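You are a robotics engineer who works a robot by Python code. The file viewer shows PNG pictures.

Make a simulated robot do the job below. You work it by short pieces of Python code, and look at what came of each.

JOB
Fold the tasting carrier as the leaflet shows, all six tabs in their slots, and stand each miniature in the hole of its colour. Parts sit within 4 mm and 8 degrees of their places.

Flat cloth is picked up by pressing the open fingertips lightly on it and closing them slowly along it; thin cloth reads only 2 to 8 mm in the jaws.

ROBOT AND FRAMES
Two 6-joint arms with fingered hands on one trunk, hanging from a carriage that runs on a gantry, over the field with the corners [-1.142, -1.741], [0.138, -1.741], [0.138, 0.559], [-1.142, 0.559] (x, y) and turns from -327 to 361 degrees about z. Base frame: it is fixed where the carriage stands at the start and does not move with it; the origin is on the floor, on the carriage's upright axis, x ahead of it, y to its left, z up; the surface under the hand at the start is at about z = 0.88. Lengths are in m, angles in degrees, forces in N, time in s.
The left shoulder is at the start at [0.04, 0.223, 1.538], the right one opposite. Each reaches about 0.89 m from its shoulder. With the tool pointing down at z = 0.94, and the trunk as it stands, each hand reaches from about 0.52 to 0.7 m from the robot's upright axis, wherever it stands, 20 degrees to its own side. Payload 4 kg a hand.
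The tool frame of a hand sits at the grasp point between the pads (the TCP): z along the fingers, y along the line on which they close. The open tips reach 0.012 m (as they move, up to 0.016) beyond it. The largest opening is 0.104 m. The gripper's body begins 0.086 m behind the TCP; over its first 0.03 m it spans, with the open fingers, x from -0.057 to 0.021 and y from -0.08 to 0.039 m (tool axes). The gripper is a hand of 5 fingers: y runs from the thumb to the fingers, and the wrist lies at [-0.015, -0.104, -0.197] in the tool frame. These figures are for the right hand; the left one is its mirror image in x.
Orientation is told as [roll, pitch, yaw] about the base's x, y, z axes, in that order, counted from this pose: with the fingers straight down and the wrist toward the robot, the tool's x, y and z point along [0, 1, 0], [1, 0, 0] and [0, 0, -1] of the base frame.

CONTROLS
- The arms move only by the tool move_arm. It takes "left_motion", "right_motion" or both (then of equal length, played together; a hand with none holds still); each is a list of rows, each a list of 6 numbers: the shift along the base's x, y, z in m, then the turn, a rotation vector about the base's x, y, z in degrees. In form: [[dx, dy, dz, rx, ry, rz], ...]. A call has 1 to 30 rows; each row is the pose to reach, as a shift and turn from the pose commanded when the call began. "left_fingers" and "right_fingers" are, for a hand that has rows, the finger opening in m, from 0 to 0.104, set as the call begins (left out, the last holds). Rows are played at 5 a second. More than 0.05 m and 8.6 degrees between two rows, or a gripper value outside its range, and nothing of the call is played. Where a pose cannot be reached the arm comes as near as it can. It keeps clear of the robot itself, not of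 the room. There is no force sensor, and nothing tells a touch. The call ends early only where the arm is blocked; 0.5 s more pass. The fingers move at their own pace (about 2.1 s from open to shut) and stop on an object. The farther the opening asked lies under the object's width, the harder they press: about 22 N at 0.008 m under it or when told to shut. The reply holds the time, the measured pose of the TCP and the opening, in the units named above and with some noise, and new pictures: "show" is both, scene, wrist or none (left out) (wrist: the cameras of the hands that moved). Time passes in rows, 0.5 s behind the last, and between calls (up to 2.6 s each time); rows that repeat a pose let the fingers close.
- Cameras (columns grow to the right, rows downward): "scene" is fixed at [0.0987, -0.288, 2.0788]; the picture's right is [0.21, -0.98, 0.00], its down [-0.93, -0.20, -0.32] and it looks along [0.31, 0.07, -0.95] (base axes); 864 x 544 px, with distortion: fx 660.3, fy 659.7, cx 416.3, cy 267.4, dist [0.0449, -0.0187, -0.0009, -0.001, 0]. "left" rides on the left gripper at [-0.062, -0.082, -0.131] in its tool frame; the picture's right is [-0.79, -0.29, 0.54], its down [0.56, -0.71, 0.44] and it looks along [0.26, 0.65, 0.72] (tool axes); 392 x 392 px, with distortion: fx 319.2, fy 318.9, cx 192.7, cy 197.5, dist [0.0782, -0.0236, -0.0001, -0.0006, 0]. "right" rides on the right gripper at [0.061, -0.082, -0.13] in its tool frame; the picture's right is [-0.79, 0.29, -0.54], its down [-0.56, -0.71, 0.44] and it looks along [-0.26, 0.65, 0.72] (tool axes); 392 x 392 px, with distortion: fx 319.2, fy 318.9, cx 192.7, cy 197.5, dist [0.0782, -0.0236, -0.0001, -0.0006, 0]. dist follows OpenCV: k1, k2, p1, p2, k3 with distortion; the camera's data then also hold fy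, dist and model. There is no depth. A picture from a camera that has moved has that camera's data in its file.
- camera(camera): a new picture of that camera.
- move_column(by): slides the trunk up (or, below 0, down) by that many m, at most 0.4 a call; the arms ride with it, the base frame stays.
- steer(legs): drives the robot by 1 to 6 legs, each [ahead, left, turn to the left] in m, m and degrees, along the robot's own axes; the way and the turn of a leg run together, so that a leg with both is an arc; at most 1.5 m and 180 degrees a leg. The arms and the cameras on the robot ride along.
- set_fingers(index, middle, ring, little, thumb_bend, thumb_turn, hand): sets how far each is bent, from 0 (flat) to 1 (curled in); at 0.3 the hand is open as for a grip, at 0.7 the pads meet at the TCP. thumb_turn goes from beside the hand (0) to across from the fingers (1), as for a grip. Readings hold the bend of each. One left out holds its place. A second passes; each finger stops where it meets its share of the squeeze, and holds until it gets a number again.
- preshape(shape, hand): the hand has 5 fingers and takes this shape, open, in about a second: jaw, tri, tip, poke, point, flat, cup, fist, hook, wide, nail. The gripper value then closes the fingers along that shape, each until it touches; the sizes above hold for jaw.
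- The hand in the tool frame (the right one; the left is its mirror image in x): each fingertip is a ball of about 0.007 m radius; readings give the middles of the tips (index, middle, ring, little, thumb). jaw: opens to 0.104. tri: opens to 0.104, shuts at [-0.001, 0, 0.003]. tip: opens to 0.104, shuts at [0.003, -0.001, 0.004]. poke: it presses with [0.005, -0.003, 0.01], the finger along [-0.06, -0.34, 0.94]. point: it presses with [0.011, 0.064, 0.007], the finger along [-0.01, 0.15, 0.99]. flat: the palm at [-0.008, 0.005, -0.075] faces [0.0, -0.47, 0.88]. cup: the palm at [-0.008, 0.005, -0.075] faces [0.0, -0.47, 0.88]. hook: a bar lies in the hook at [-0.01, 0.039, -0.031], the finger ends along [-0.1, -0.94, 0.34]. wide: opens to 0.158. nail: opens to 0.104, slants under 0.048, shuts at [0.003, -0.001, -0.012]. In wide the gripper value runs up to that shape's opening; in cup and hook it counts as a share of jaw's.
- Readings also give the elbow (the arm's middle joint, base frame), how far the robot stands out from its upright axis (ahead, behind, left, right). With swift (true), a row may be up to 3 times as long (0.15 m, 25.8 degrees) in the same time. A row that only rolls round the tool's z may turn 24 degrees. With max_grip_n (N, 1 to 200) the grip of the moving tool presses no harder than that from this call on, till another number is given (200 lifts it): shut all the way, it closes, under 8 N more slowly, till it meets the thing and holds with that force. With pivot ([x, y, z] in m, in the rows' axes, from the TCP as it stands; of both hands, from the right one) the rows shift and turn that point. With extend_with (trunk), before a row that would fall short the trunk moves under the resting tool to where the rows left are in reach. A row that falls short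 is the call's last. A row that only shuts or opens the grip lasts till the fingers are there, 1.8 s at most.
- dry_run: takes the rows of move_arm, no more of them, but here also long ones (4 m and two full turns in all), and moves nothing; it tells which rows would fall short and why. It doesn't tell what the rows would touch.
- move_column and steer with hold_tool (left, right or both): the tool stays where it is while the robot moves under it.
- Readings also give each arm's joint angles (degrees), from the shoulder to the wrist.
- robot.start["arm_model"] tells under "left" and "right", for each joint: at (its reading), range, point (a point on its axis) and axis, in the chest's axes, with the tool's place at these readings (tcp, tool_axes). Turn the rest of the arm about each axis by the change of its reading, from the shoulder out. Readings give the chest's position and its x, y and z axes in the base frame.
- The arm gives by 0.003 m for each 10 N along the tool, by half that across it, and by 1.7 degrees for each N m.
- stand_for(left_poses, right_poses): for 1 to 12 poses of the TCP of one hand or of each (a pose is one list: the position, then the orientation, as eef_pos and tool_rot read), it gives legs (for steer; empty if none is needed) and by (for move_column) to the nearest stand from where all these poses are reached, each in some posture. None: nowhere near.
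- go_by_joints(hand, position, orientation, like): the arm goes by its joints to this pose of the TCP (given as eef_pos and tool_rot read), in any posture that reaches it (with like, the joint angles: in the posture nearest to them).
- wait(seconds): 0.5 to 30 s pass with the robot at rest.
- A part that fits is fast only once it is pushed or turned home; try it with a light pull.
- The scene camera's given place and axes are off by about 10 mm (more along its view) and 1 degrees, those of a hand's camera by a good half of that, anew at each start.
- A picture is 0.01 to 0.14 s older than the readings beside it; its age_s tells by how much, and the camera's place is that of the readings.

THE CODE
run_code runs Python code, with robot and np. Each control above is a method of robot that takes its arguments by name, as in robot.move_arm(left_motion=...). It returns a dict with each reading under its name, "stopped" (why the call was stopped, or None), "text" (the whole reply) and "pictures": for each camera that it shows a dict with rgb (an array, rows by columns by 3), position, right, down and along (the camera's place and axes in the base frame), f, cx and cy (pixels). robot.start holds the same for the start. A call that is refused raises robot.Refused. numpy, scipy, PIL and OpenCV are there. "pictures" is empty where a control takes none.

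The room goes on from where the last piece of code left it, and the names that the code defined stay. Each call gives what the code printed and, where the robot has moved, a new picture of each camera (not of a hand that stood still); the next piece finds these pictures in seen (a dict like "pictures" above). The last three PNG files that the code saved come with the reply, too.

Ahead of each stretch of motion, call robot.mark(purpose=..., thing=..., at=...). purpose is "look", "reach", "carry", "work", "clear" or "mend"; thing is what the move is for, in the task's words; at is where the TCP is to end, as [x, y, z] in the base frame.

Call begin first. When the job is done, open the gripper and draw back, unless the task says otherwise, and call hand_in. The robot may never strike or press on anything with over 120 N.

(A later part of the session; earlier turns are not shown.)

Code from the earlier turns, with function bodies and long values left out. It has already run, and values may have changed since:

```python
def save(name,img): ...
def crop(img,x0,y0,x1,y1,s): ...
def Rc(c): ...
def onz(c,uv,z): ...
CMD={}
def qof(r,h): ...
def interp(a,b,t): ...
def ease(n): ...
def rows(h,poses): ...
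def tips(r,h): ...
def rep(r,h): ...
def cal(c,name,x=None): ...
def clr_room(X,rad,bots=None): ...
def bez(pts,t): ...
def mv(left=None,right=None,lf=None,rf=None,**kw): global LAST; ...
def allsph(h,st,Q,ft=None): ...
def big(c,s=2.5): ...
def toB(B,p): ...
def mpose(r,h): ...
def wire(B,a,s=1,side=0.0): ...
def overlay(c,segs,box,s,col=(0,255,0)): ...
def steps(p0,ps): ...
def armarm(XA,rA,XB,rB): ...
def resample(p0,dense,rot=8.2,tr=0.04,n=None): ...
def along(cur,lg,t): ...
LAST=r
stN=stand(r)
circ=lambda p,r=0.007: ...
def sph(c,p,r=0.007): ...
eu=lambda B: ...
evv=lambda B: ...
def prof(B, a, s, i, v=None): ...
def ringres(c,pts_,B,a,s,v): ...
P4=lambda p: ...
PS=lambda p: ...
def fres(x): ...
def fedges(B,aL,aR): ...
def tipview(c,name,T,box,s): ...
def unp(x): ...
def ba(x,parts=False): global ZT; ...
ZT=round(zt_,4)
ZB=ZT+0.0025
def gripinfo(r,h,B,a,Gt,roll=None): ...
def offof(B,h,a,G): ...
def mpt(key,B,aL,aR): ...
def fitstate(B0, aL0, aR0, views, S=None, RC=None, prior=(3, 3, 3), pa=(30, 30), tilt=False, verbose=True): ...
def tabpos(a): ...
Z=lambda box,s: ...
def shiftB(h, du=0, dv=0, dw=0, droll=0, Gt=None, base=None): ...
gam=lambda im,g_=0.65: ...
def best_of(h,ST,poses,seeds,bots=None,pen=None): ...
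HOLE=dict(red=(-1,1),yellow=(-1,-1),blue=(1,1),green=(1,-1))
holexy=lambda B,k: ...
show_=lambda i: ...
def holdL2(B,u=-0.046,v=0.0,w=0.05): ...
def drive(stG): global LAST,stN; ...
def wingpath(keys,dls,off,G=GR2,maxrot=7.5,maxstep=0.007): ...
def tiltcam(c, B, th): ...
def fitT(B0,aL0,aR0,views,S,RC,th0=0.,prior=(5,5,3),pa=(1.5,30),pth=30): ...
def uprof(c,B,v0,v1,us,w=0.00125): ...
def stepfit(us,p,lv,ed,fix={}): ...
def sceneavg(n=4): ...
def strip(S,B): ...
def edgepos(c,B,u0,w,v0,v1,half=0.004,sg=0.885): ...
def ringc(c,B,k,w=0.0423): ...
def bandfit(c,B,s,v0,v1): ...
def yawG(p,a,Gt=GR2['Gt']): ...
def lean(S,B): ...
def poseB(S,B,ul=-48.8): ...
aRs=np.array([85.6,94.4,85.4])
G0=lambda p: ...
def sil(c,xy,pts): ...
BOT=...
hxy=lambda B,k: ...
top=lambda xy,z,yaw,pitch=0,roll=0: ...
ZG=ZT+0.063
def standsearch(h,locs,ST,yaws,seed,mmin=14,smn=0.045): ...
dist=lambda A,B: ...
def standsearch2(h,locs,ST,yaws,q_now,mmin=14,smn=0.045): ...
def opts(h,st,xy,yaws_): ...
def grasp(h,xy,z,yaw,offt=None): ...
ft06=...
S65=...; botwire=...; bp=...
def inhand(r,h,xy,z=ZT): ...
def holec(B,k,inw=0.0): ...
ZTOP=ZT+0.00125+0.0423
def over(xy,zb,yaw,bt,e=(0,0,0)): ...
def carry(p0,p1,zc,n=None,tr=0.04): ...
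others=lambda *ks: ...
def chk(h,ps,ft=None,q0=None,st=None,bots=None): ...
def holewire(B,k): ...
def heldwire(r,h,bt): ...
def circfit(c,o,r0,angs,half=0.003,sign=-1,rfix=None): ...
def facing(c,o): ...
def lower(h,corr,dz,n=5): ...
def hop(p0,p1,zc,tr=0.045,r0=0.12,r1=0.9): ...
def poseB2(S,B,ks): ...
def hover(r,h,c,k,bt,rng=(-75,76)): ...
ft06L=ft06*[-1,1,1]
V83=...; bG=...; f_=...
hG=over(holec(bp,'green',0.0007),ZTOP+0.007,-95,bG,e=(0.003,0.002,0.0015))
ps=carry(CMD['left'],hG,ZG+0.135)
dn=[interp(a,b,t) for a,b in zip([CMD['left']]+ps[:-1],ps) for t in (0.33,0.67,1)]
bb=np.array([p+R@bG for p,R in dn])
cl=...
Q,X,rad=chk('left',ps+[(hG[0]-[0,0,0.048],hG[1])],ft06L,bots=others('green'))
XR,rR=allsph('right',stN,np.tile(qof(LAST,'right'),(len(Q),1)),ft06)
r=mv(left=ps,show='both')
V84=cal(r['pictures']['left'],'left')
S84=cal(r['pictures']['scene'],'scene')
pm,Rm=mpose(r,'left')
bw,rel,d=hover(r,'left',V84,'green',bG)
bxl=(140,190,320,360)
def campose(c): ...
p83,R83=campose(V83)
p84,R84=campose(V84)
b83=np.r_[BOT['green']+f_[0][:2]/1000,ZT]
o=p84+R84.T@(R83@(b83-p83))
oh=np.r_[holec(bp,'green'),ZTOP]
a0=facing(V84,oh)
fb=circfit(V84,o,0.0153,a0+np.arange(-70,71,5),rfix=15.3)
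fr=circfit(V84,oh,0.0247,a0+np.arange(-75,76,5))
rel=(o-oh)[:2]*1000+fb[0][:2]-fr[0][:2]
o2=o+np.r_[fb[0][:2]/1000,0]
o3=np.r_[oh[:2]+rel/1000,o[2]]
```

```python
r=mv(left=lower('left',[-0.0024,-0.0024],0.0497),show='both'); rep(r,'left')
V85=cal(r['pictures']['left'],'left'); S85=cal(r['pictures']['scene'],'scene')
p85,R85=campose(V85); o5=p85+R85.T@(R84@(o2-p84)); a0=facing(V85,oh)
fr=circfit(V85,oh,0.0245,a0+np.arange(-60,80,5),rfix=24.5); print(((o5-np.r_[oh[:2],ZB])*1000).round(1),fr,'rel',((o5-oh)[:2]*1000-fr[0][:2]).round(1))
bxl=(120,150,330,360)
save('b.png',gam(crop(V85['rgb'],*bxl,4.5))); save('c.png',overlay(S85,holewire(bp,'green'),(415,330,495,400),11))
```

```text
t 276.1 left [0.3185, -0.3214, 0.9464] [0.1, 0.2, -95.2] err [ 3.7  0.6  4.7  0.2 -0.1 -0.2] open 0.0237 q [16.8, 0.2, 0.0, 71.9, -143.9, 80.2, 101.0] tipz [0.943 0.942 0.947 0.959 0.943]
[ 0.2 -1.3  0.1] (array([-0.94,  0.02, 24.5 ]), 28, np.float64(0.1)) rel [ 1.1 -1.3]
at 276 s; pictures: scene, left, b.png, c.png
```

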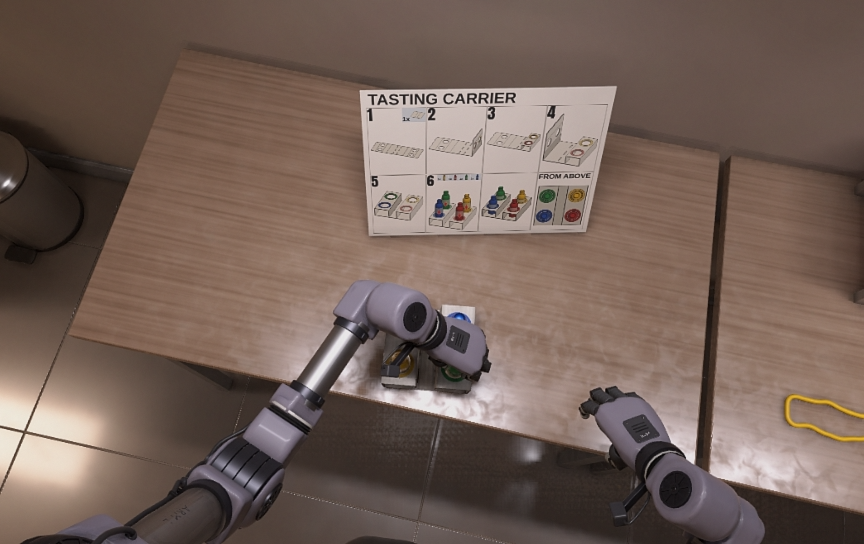

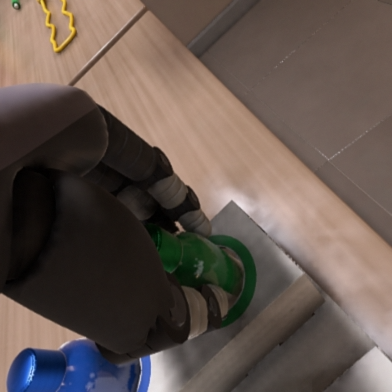

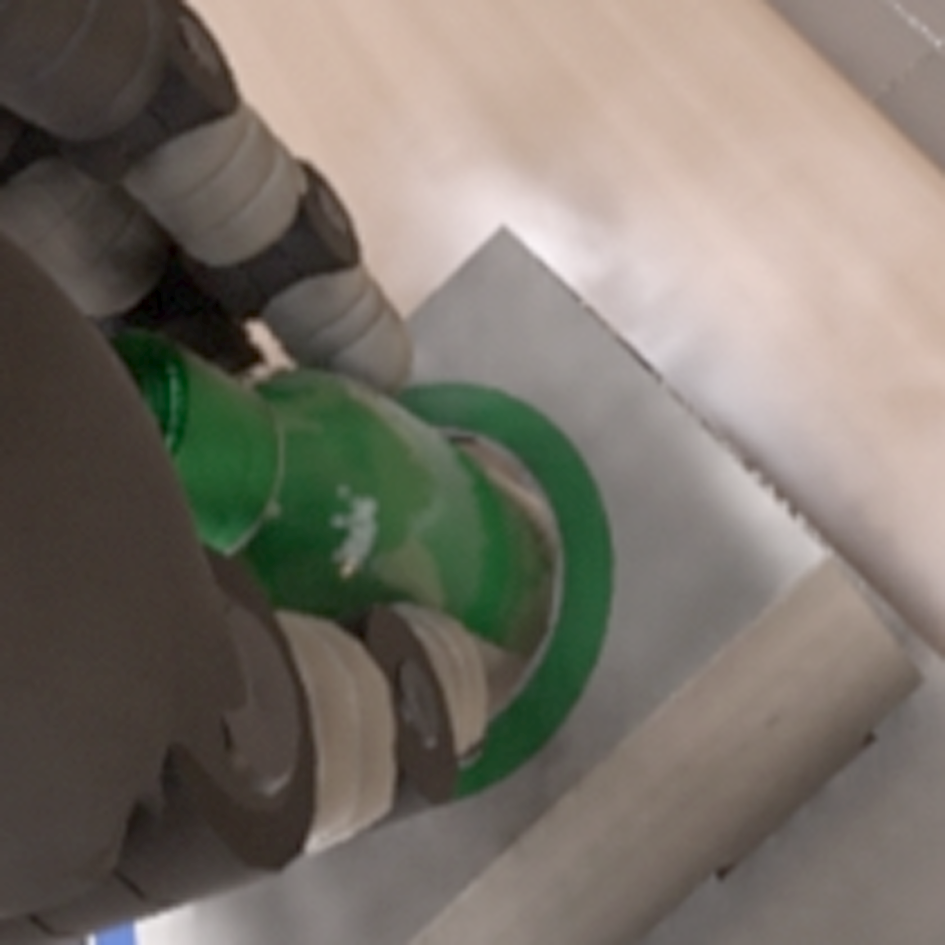

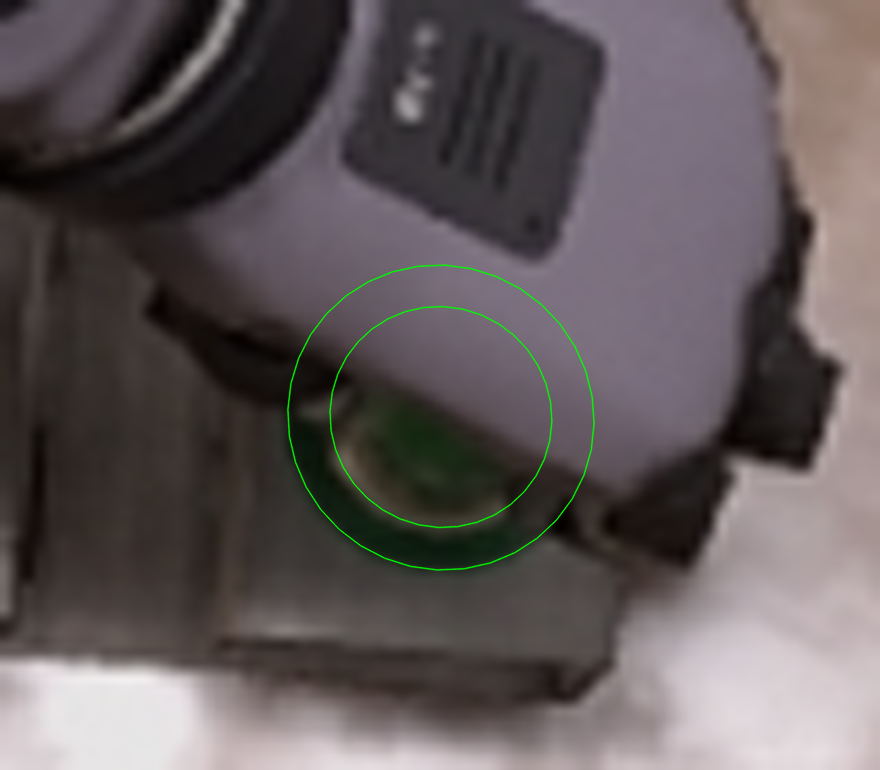

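```python
p,R=CMD['left']; ps=[(p+[-0.0003,0.0005,0.0022],R),(p+[-0.0010,0.0024,0.0022],R),(p+[-0.0010,0.0024,0.0012],R)]
r=mv(left=ps,show='both'); rep(r,'left')
V86=cal(r['pictures']['left'],'left'); S86=cal(r['pictures']['scene'],'scene')
p86,R86=campose(V86); o6=p86+R86.T@(R84@(o2-p84))
fr=circfit(V86,oh,0.0245,a0+np.arange(-60,80,5),rfix=24.5); print(((o6-np.r_[oh[:2],ZB])*1000).round(1),fr,'rel',((o6-oh)[:2]*1000-fr[0][:2]).round(1))
save('b.png',gam(crop(V86['rgb'],*bxl,4.5))); save('c.png',overlay(S86,holewire(bp,'green'),(415,330,495,400),11))
```

```text
t 277.2 left [0.3177, -0.3174, 0.9467] [0.1, 0.3, -95.2] err [ 3.9  2.2  3.8  0.3 -0.1 -0.2] open 0.0242 q [16.7, 0.5, 0.0, 72.2, -143.6, 80.4, 101.1] tipz [0.943 0.942 0.947 0.959 0.944]
[0.8 2.4 0.6] (array([-0.51,  1.15, 24.5 ]), 27, np.float64(0.21)) rel [1.3 1.2]
at 277 s; pictures: scene, b.png, c.png
```

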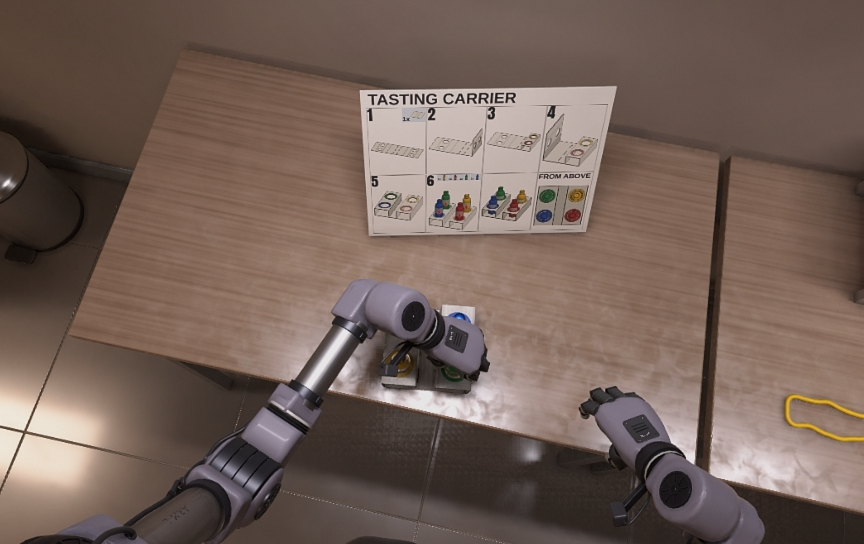

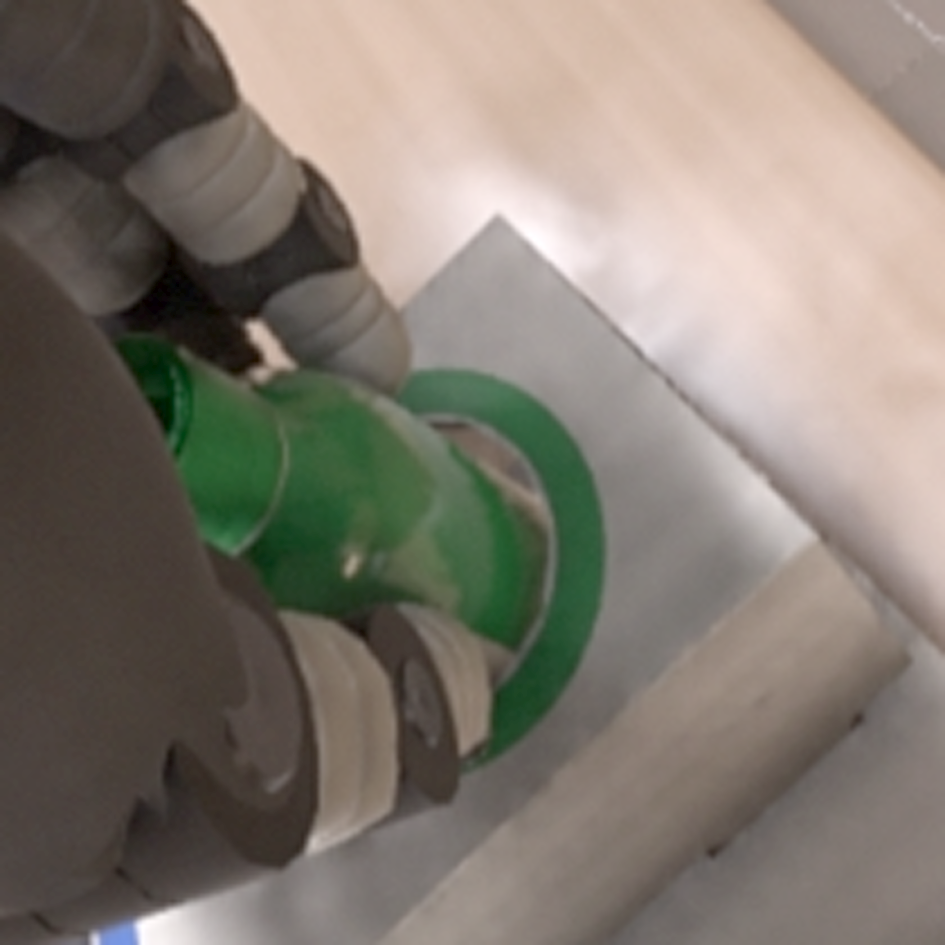

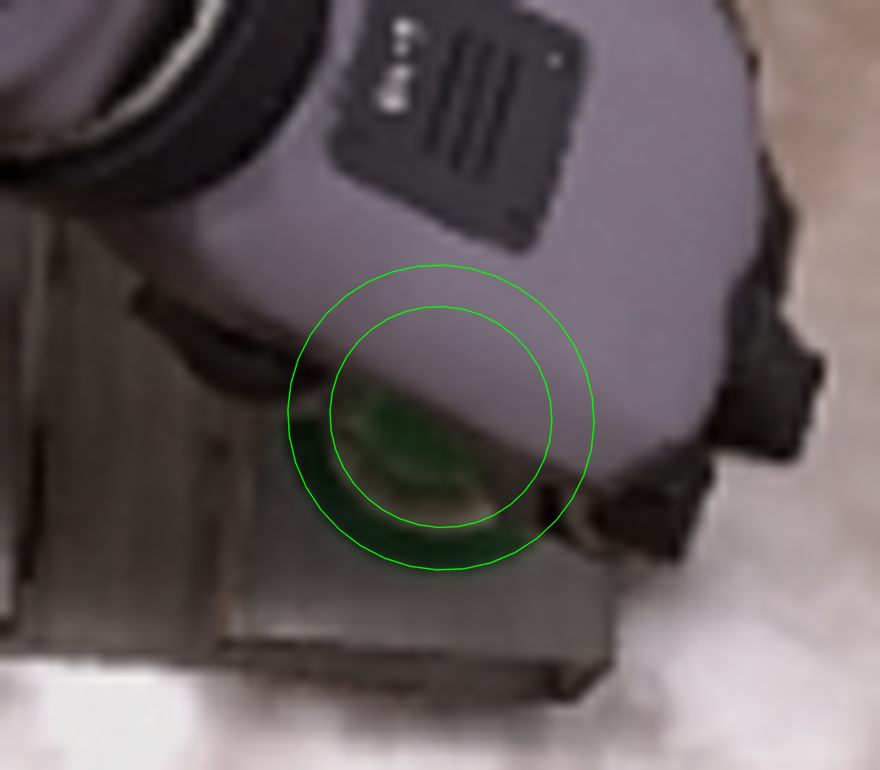

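```python
BOT['green']=holec(bp,'green')
p,R=CMD['left']; end=(np.array([0.25,-0.03,1.07]),R)
d=[(bez([p,p+[0,0,0.11],p+[0,0.0,0.135],end[0]+[0.02,-0.1,0.0],end[0]],t),R) for t in np.linspace(0,1,101)[1:]]
allp=[CMD['left']]+d; c=np.cumsum([0]+[np.linalg.norm(x[0]-y[0]) for x,y in zip(allp[:-1],allp[1:])])
ps=[(np.array([np.interp(s_,c,[q[0][i] for q in allp]) for i in range(3)]),R) for s_ in ease(12)*c[-1]]
print(steps(CMD['left'],ps),np.array([q[0] for q in ps]).round(3))
Q,X,rad=chk('left',ps,ft06L)
assert clr_room(X,rad)[3:].min()>0.015
robot.mark(purpose='clear',thing='green miniature',at=[float(x) for x in end[0]])
r=mv(left=[CMD['left']]+ps,lf=0.055,show='both'); rep(r,'left')
S87=sceneavg(6); V87=cal(r['pictures']['left'],'left'); W87=cal(robot.camera(camera='right')['pictures']['right'],'right')
save('a.png',overlay(S87,sum([botwire(holec(bp,k),ZB)[3:] for k in HOLE],[]),(375,295,505,415),8))
save('b.png',big(V87)); save('c.png',crop(W87['rgb'],0,0,196,140,5))
```

```text
(np.float64(0.041), np.float64(0.0)) [[ 0.314 -0.32   0.962]
 [ 0.314 -0.319  0.988]
 [ 0.312 -0.312  1.018]
 [ 0.307 -0.291  1.046]
 [ 0.299 -0.256  1.06 ]
 [ 0.29  -0.217  1.067]
 [ 0.282 -0.177  1.07 ]
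 [ 0.273 -0.139  1.07 ]
 [ 0.266 -0.104  1.071]
 [ 0.259 -0.074  1.07 ]
 [ 0.254 -0.049  1.07 ]
 [ 0.25  -0.03   1.07 ]]
left ok True q end [-16.  60. 106. -88.  67. 109.] min j2 0.0 marg 18.0 room [ 11.  12.  27.  46.  62.  72.  71.  82. 102. 123. 143. 159.] leaf 244.0
t 281.5 left [0.2556, -0.0279, 1.0722] [0.1, 0.2, -95.2] err [ 5.6  2.1  2.2  0.2 -0.1 -0.2] open 0.0545 q [-16.0, 60.7, 0.0, 105.0, -87.0, 66.8, 108.0] tipz [1.068 1.069 1.072 1.084 1.069]
at 281 s; pictures: scene, left, a.png, b.png, c.png
```

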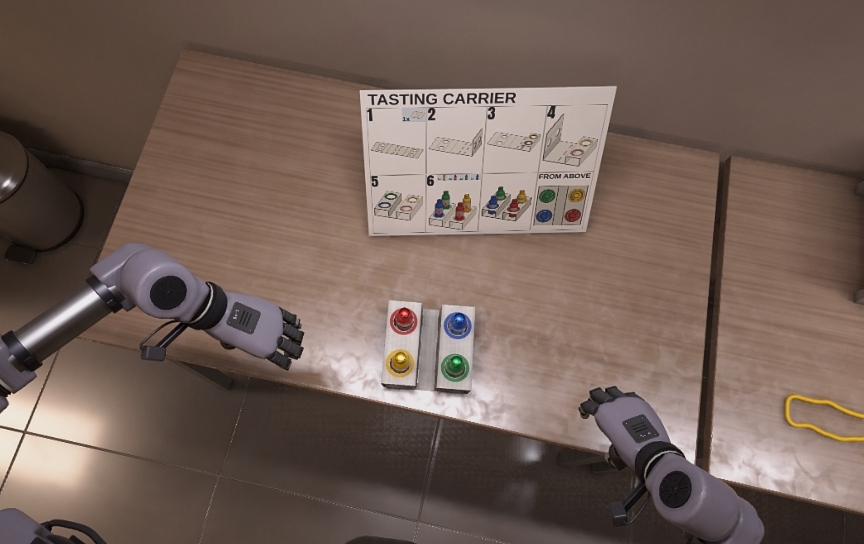

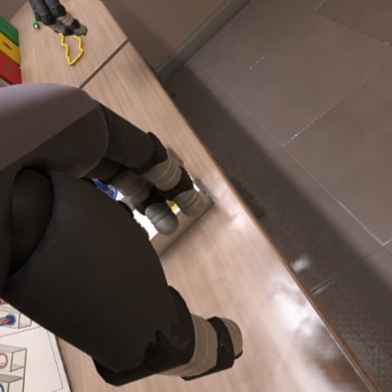

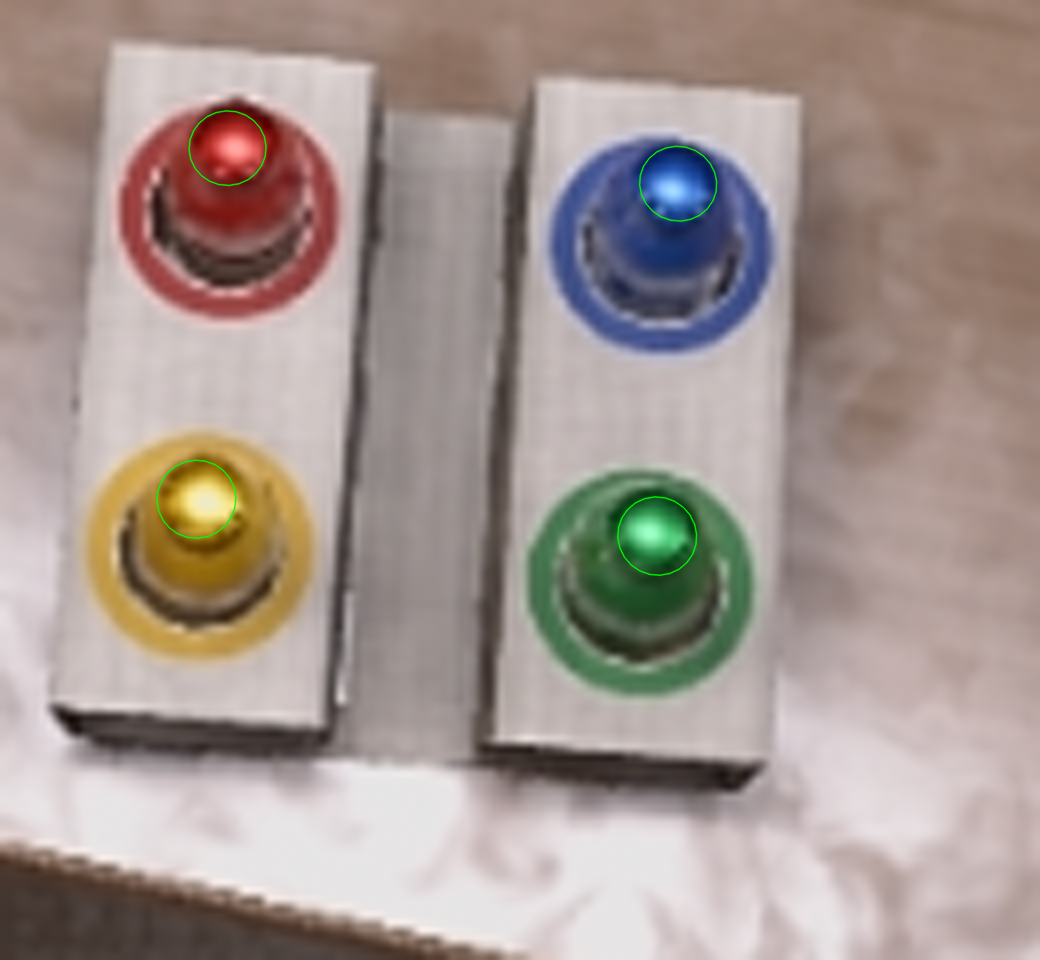

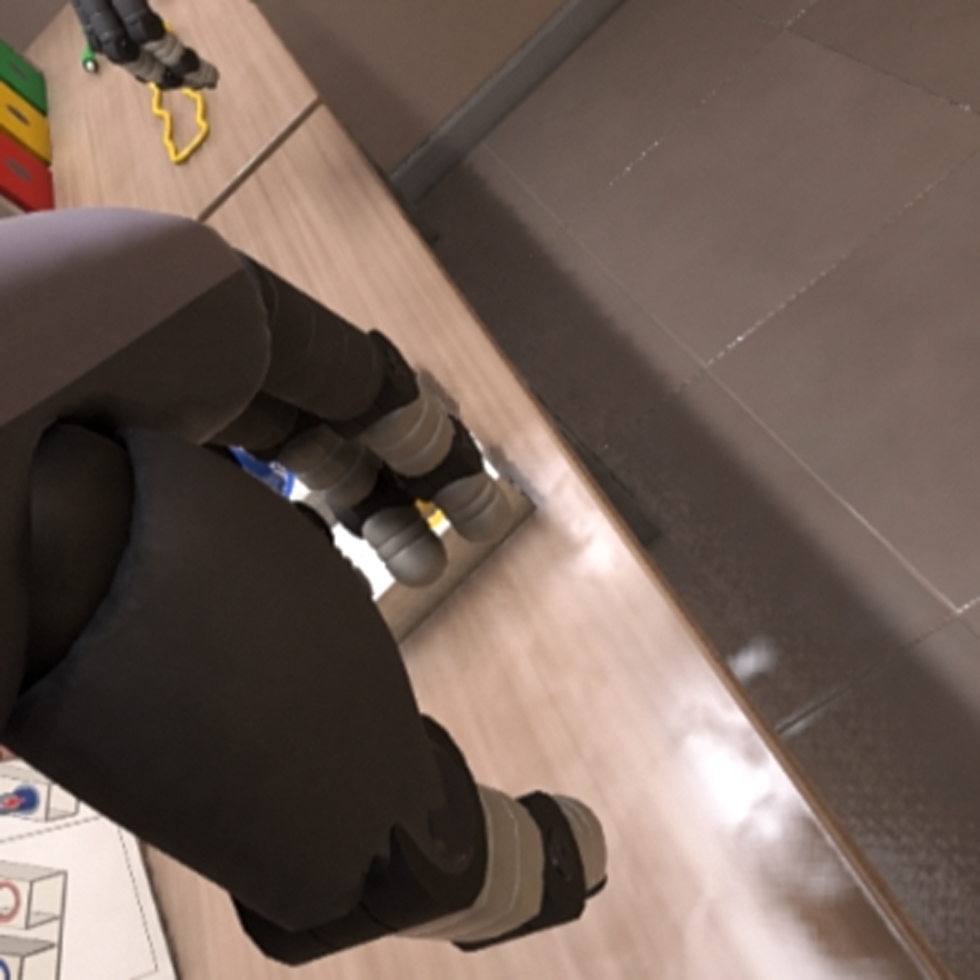

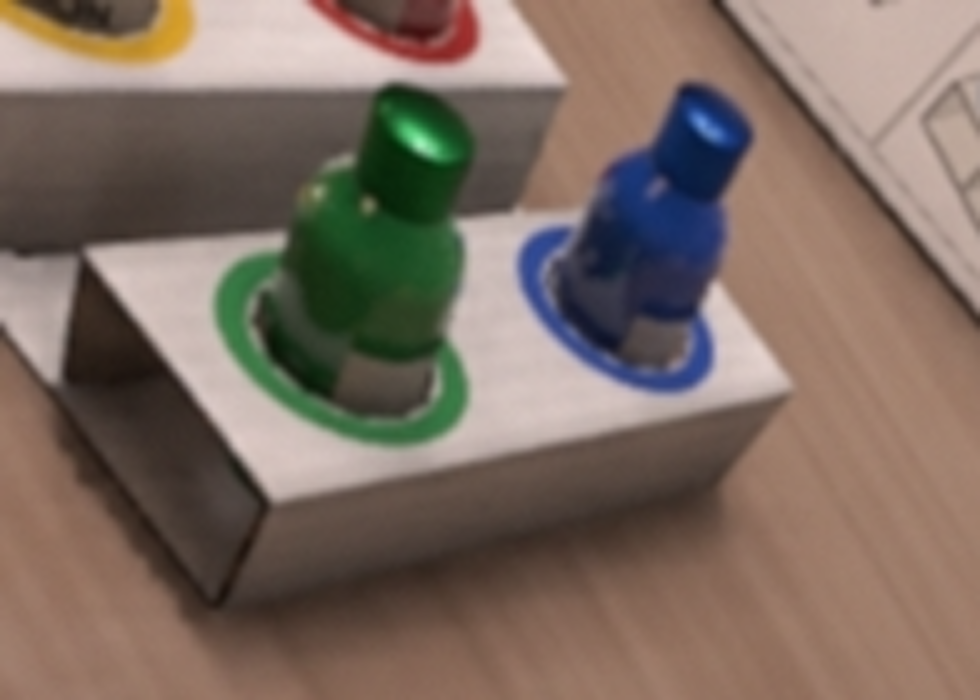

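```python
zf=Z((375,295,505,415),8)
for k,uv in dict(red=(236,143),yellow=(204,503),blue=(673,185),green=(653,532)).items():
    P=onz(S87,zf(uv),ZB+0.0955)[0]; b=toB(bp,P)[:2]*1000; hc=toB(bp,np.r_[holec(bp,k),0])[:2]*1000; nomi=np.array(HOLE[k])*[45.15,38.4]
    print(k,b.round(1),'from hole centre',np.linalg.norm(b-hc).round(1),'from square-box place',np.linalg.norm(b-nomi).round(1))
print(bandfit(S87,bp,-1,0.016,0.034),bandfit(S87,bp,1,0.016,0.034),bandfit(S65,bp,-1,0.016,0.034),bandfit(S65,bp,1,0.016,0.034))
segs=wire(bp,aRs,1)[:3]+sum([botwire(holec(bp,k,0.001),ZB)[1:] for k in ('green','blue')],[])
save('a.png',overlay(W87,segs,(0,0,196,140),5))
S0_=robot.start['pictures']['scene']['rgb']
save('b.png',np.vstack([S0_,S87['rgb']]))
```

```text
red [-47.   39.5] from hole centre 2.2 from square-box place 2.1
yellow [-47.  -39.1] from hole centre 1.9 from square-box place 2.0
blue [47.4 37.8] from hole centre 1.1 from square-box place 2.4
green [ 47.6 -37.6] from hole centre 1.1 from square-box place 2.5
[15.92 19.27  1.04] [14.87 19.36  1.11] [15.93 19.13  1.08] [14.94 19.37  1.24]
at 281 s; pictures: a.png, b.png
```

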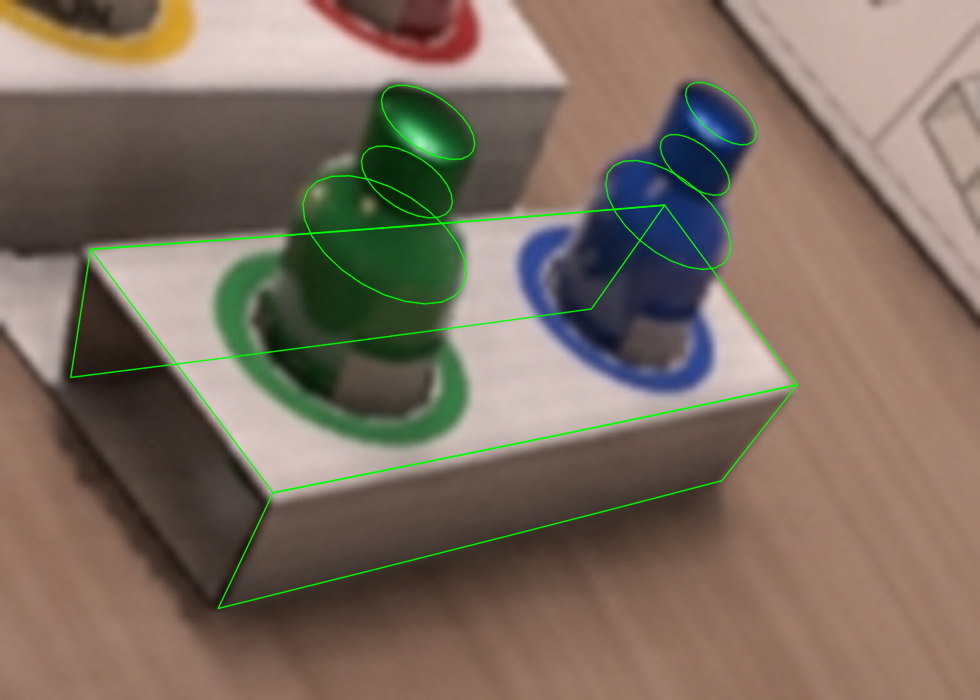

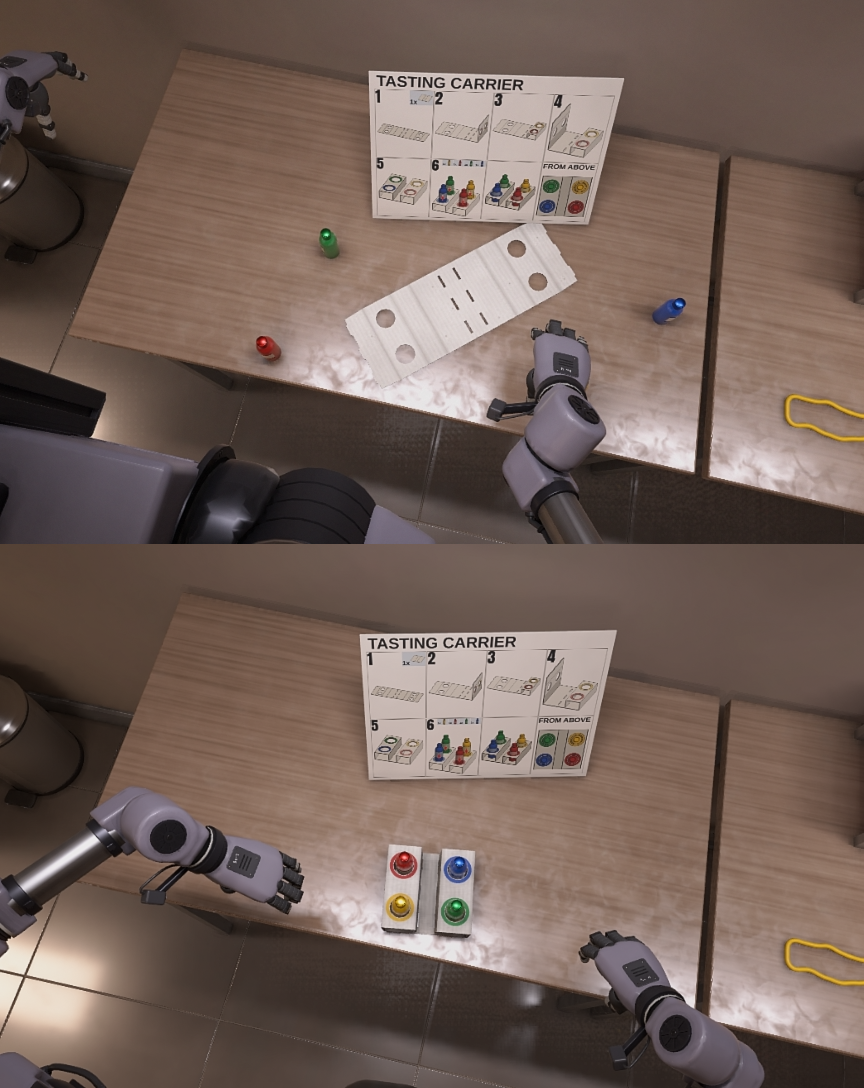

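Request:
hand_in()

```text
Handed in.
```

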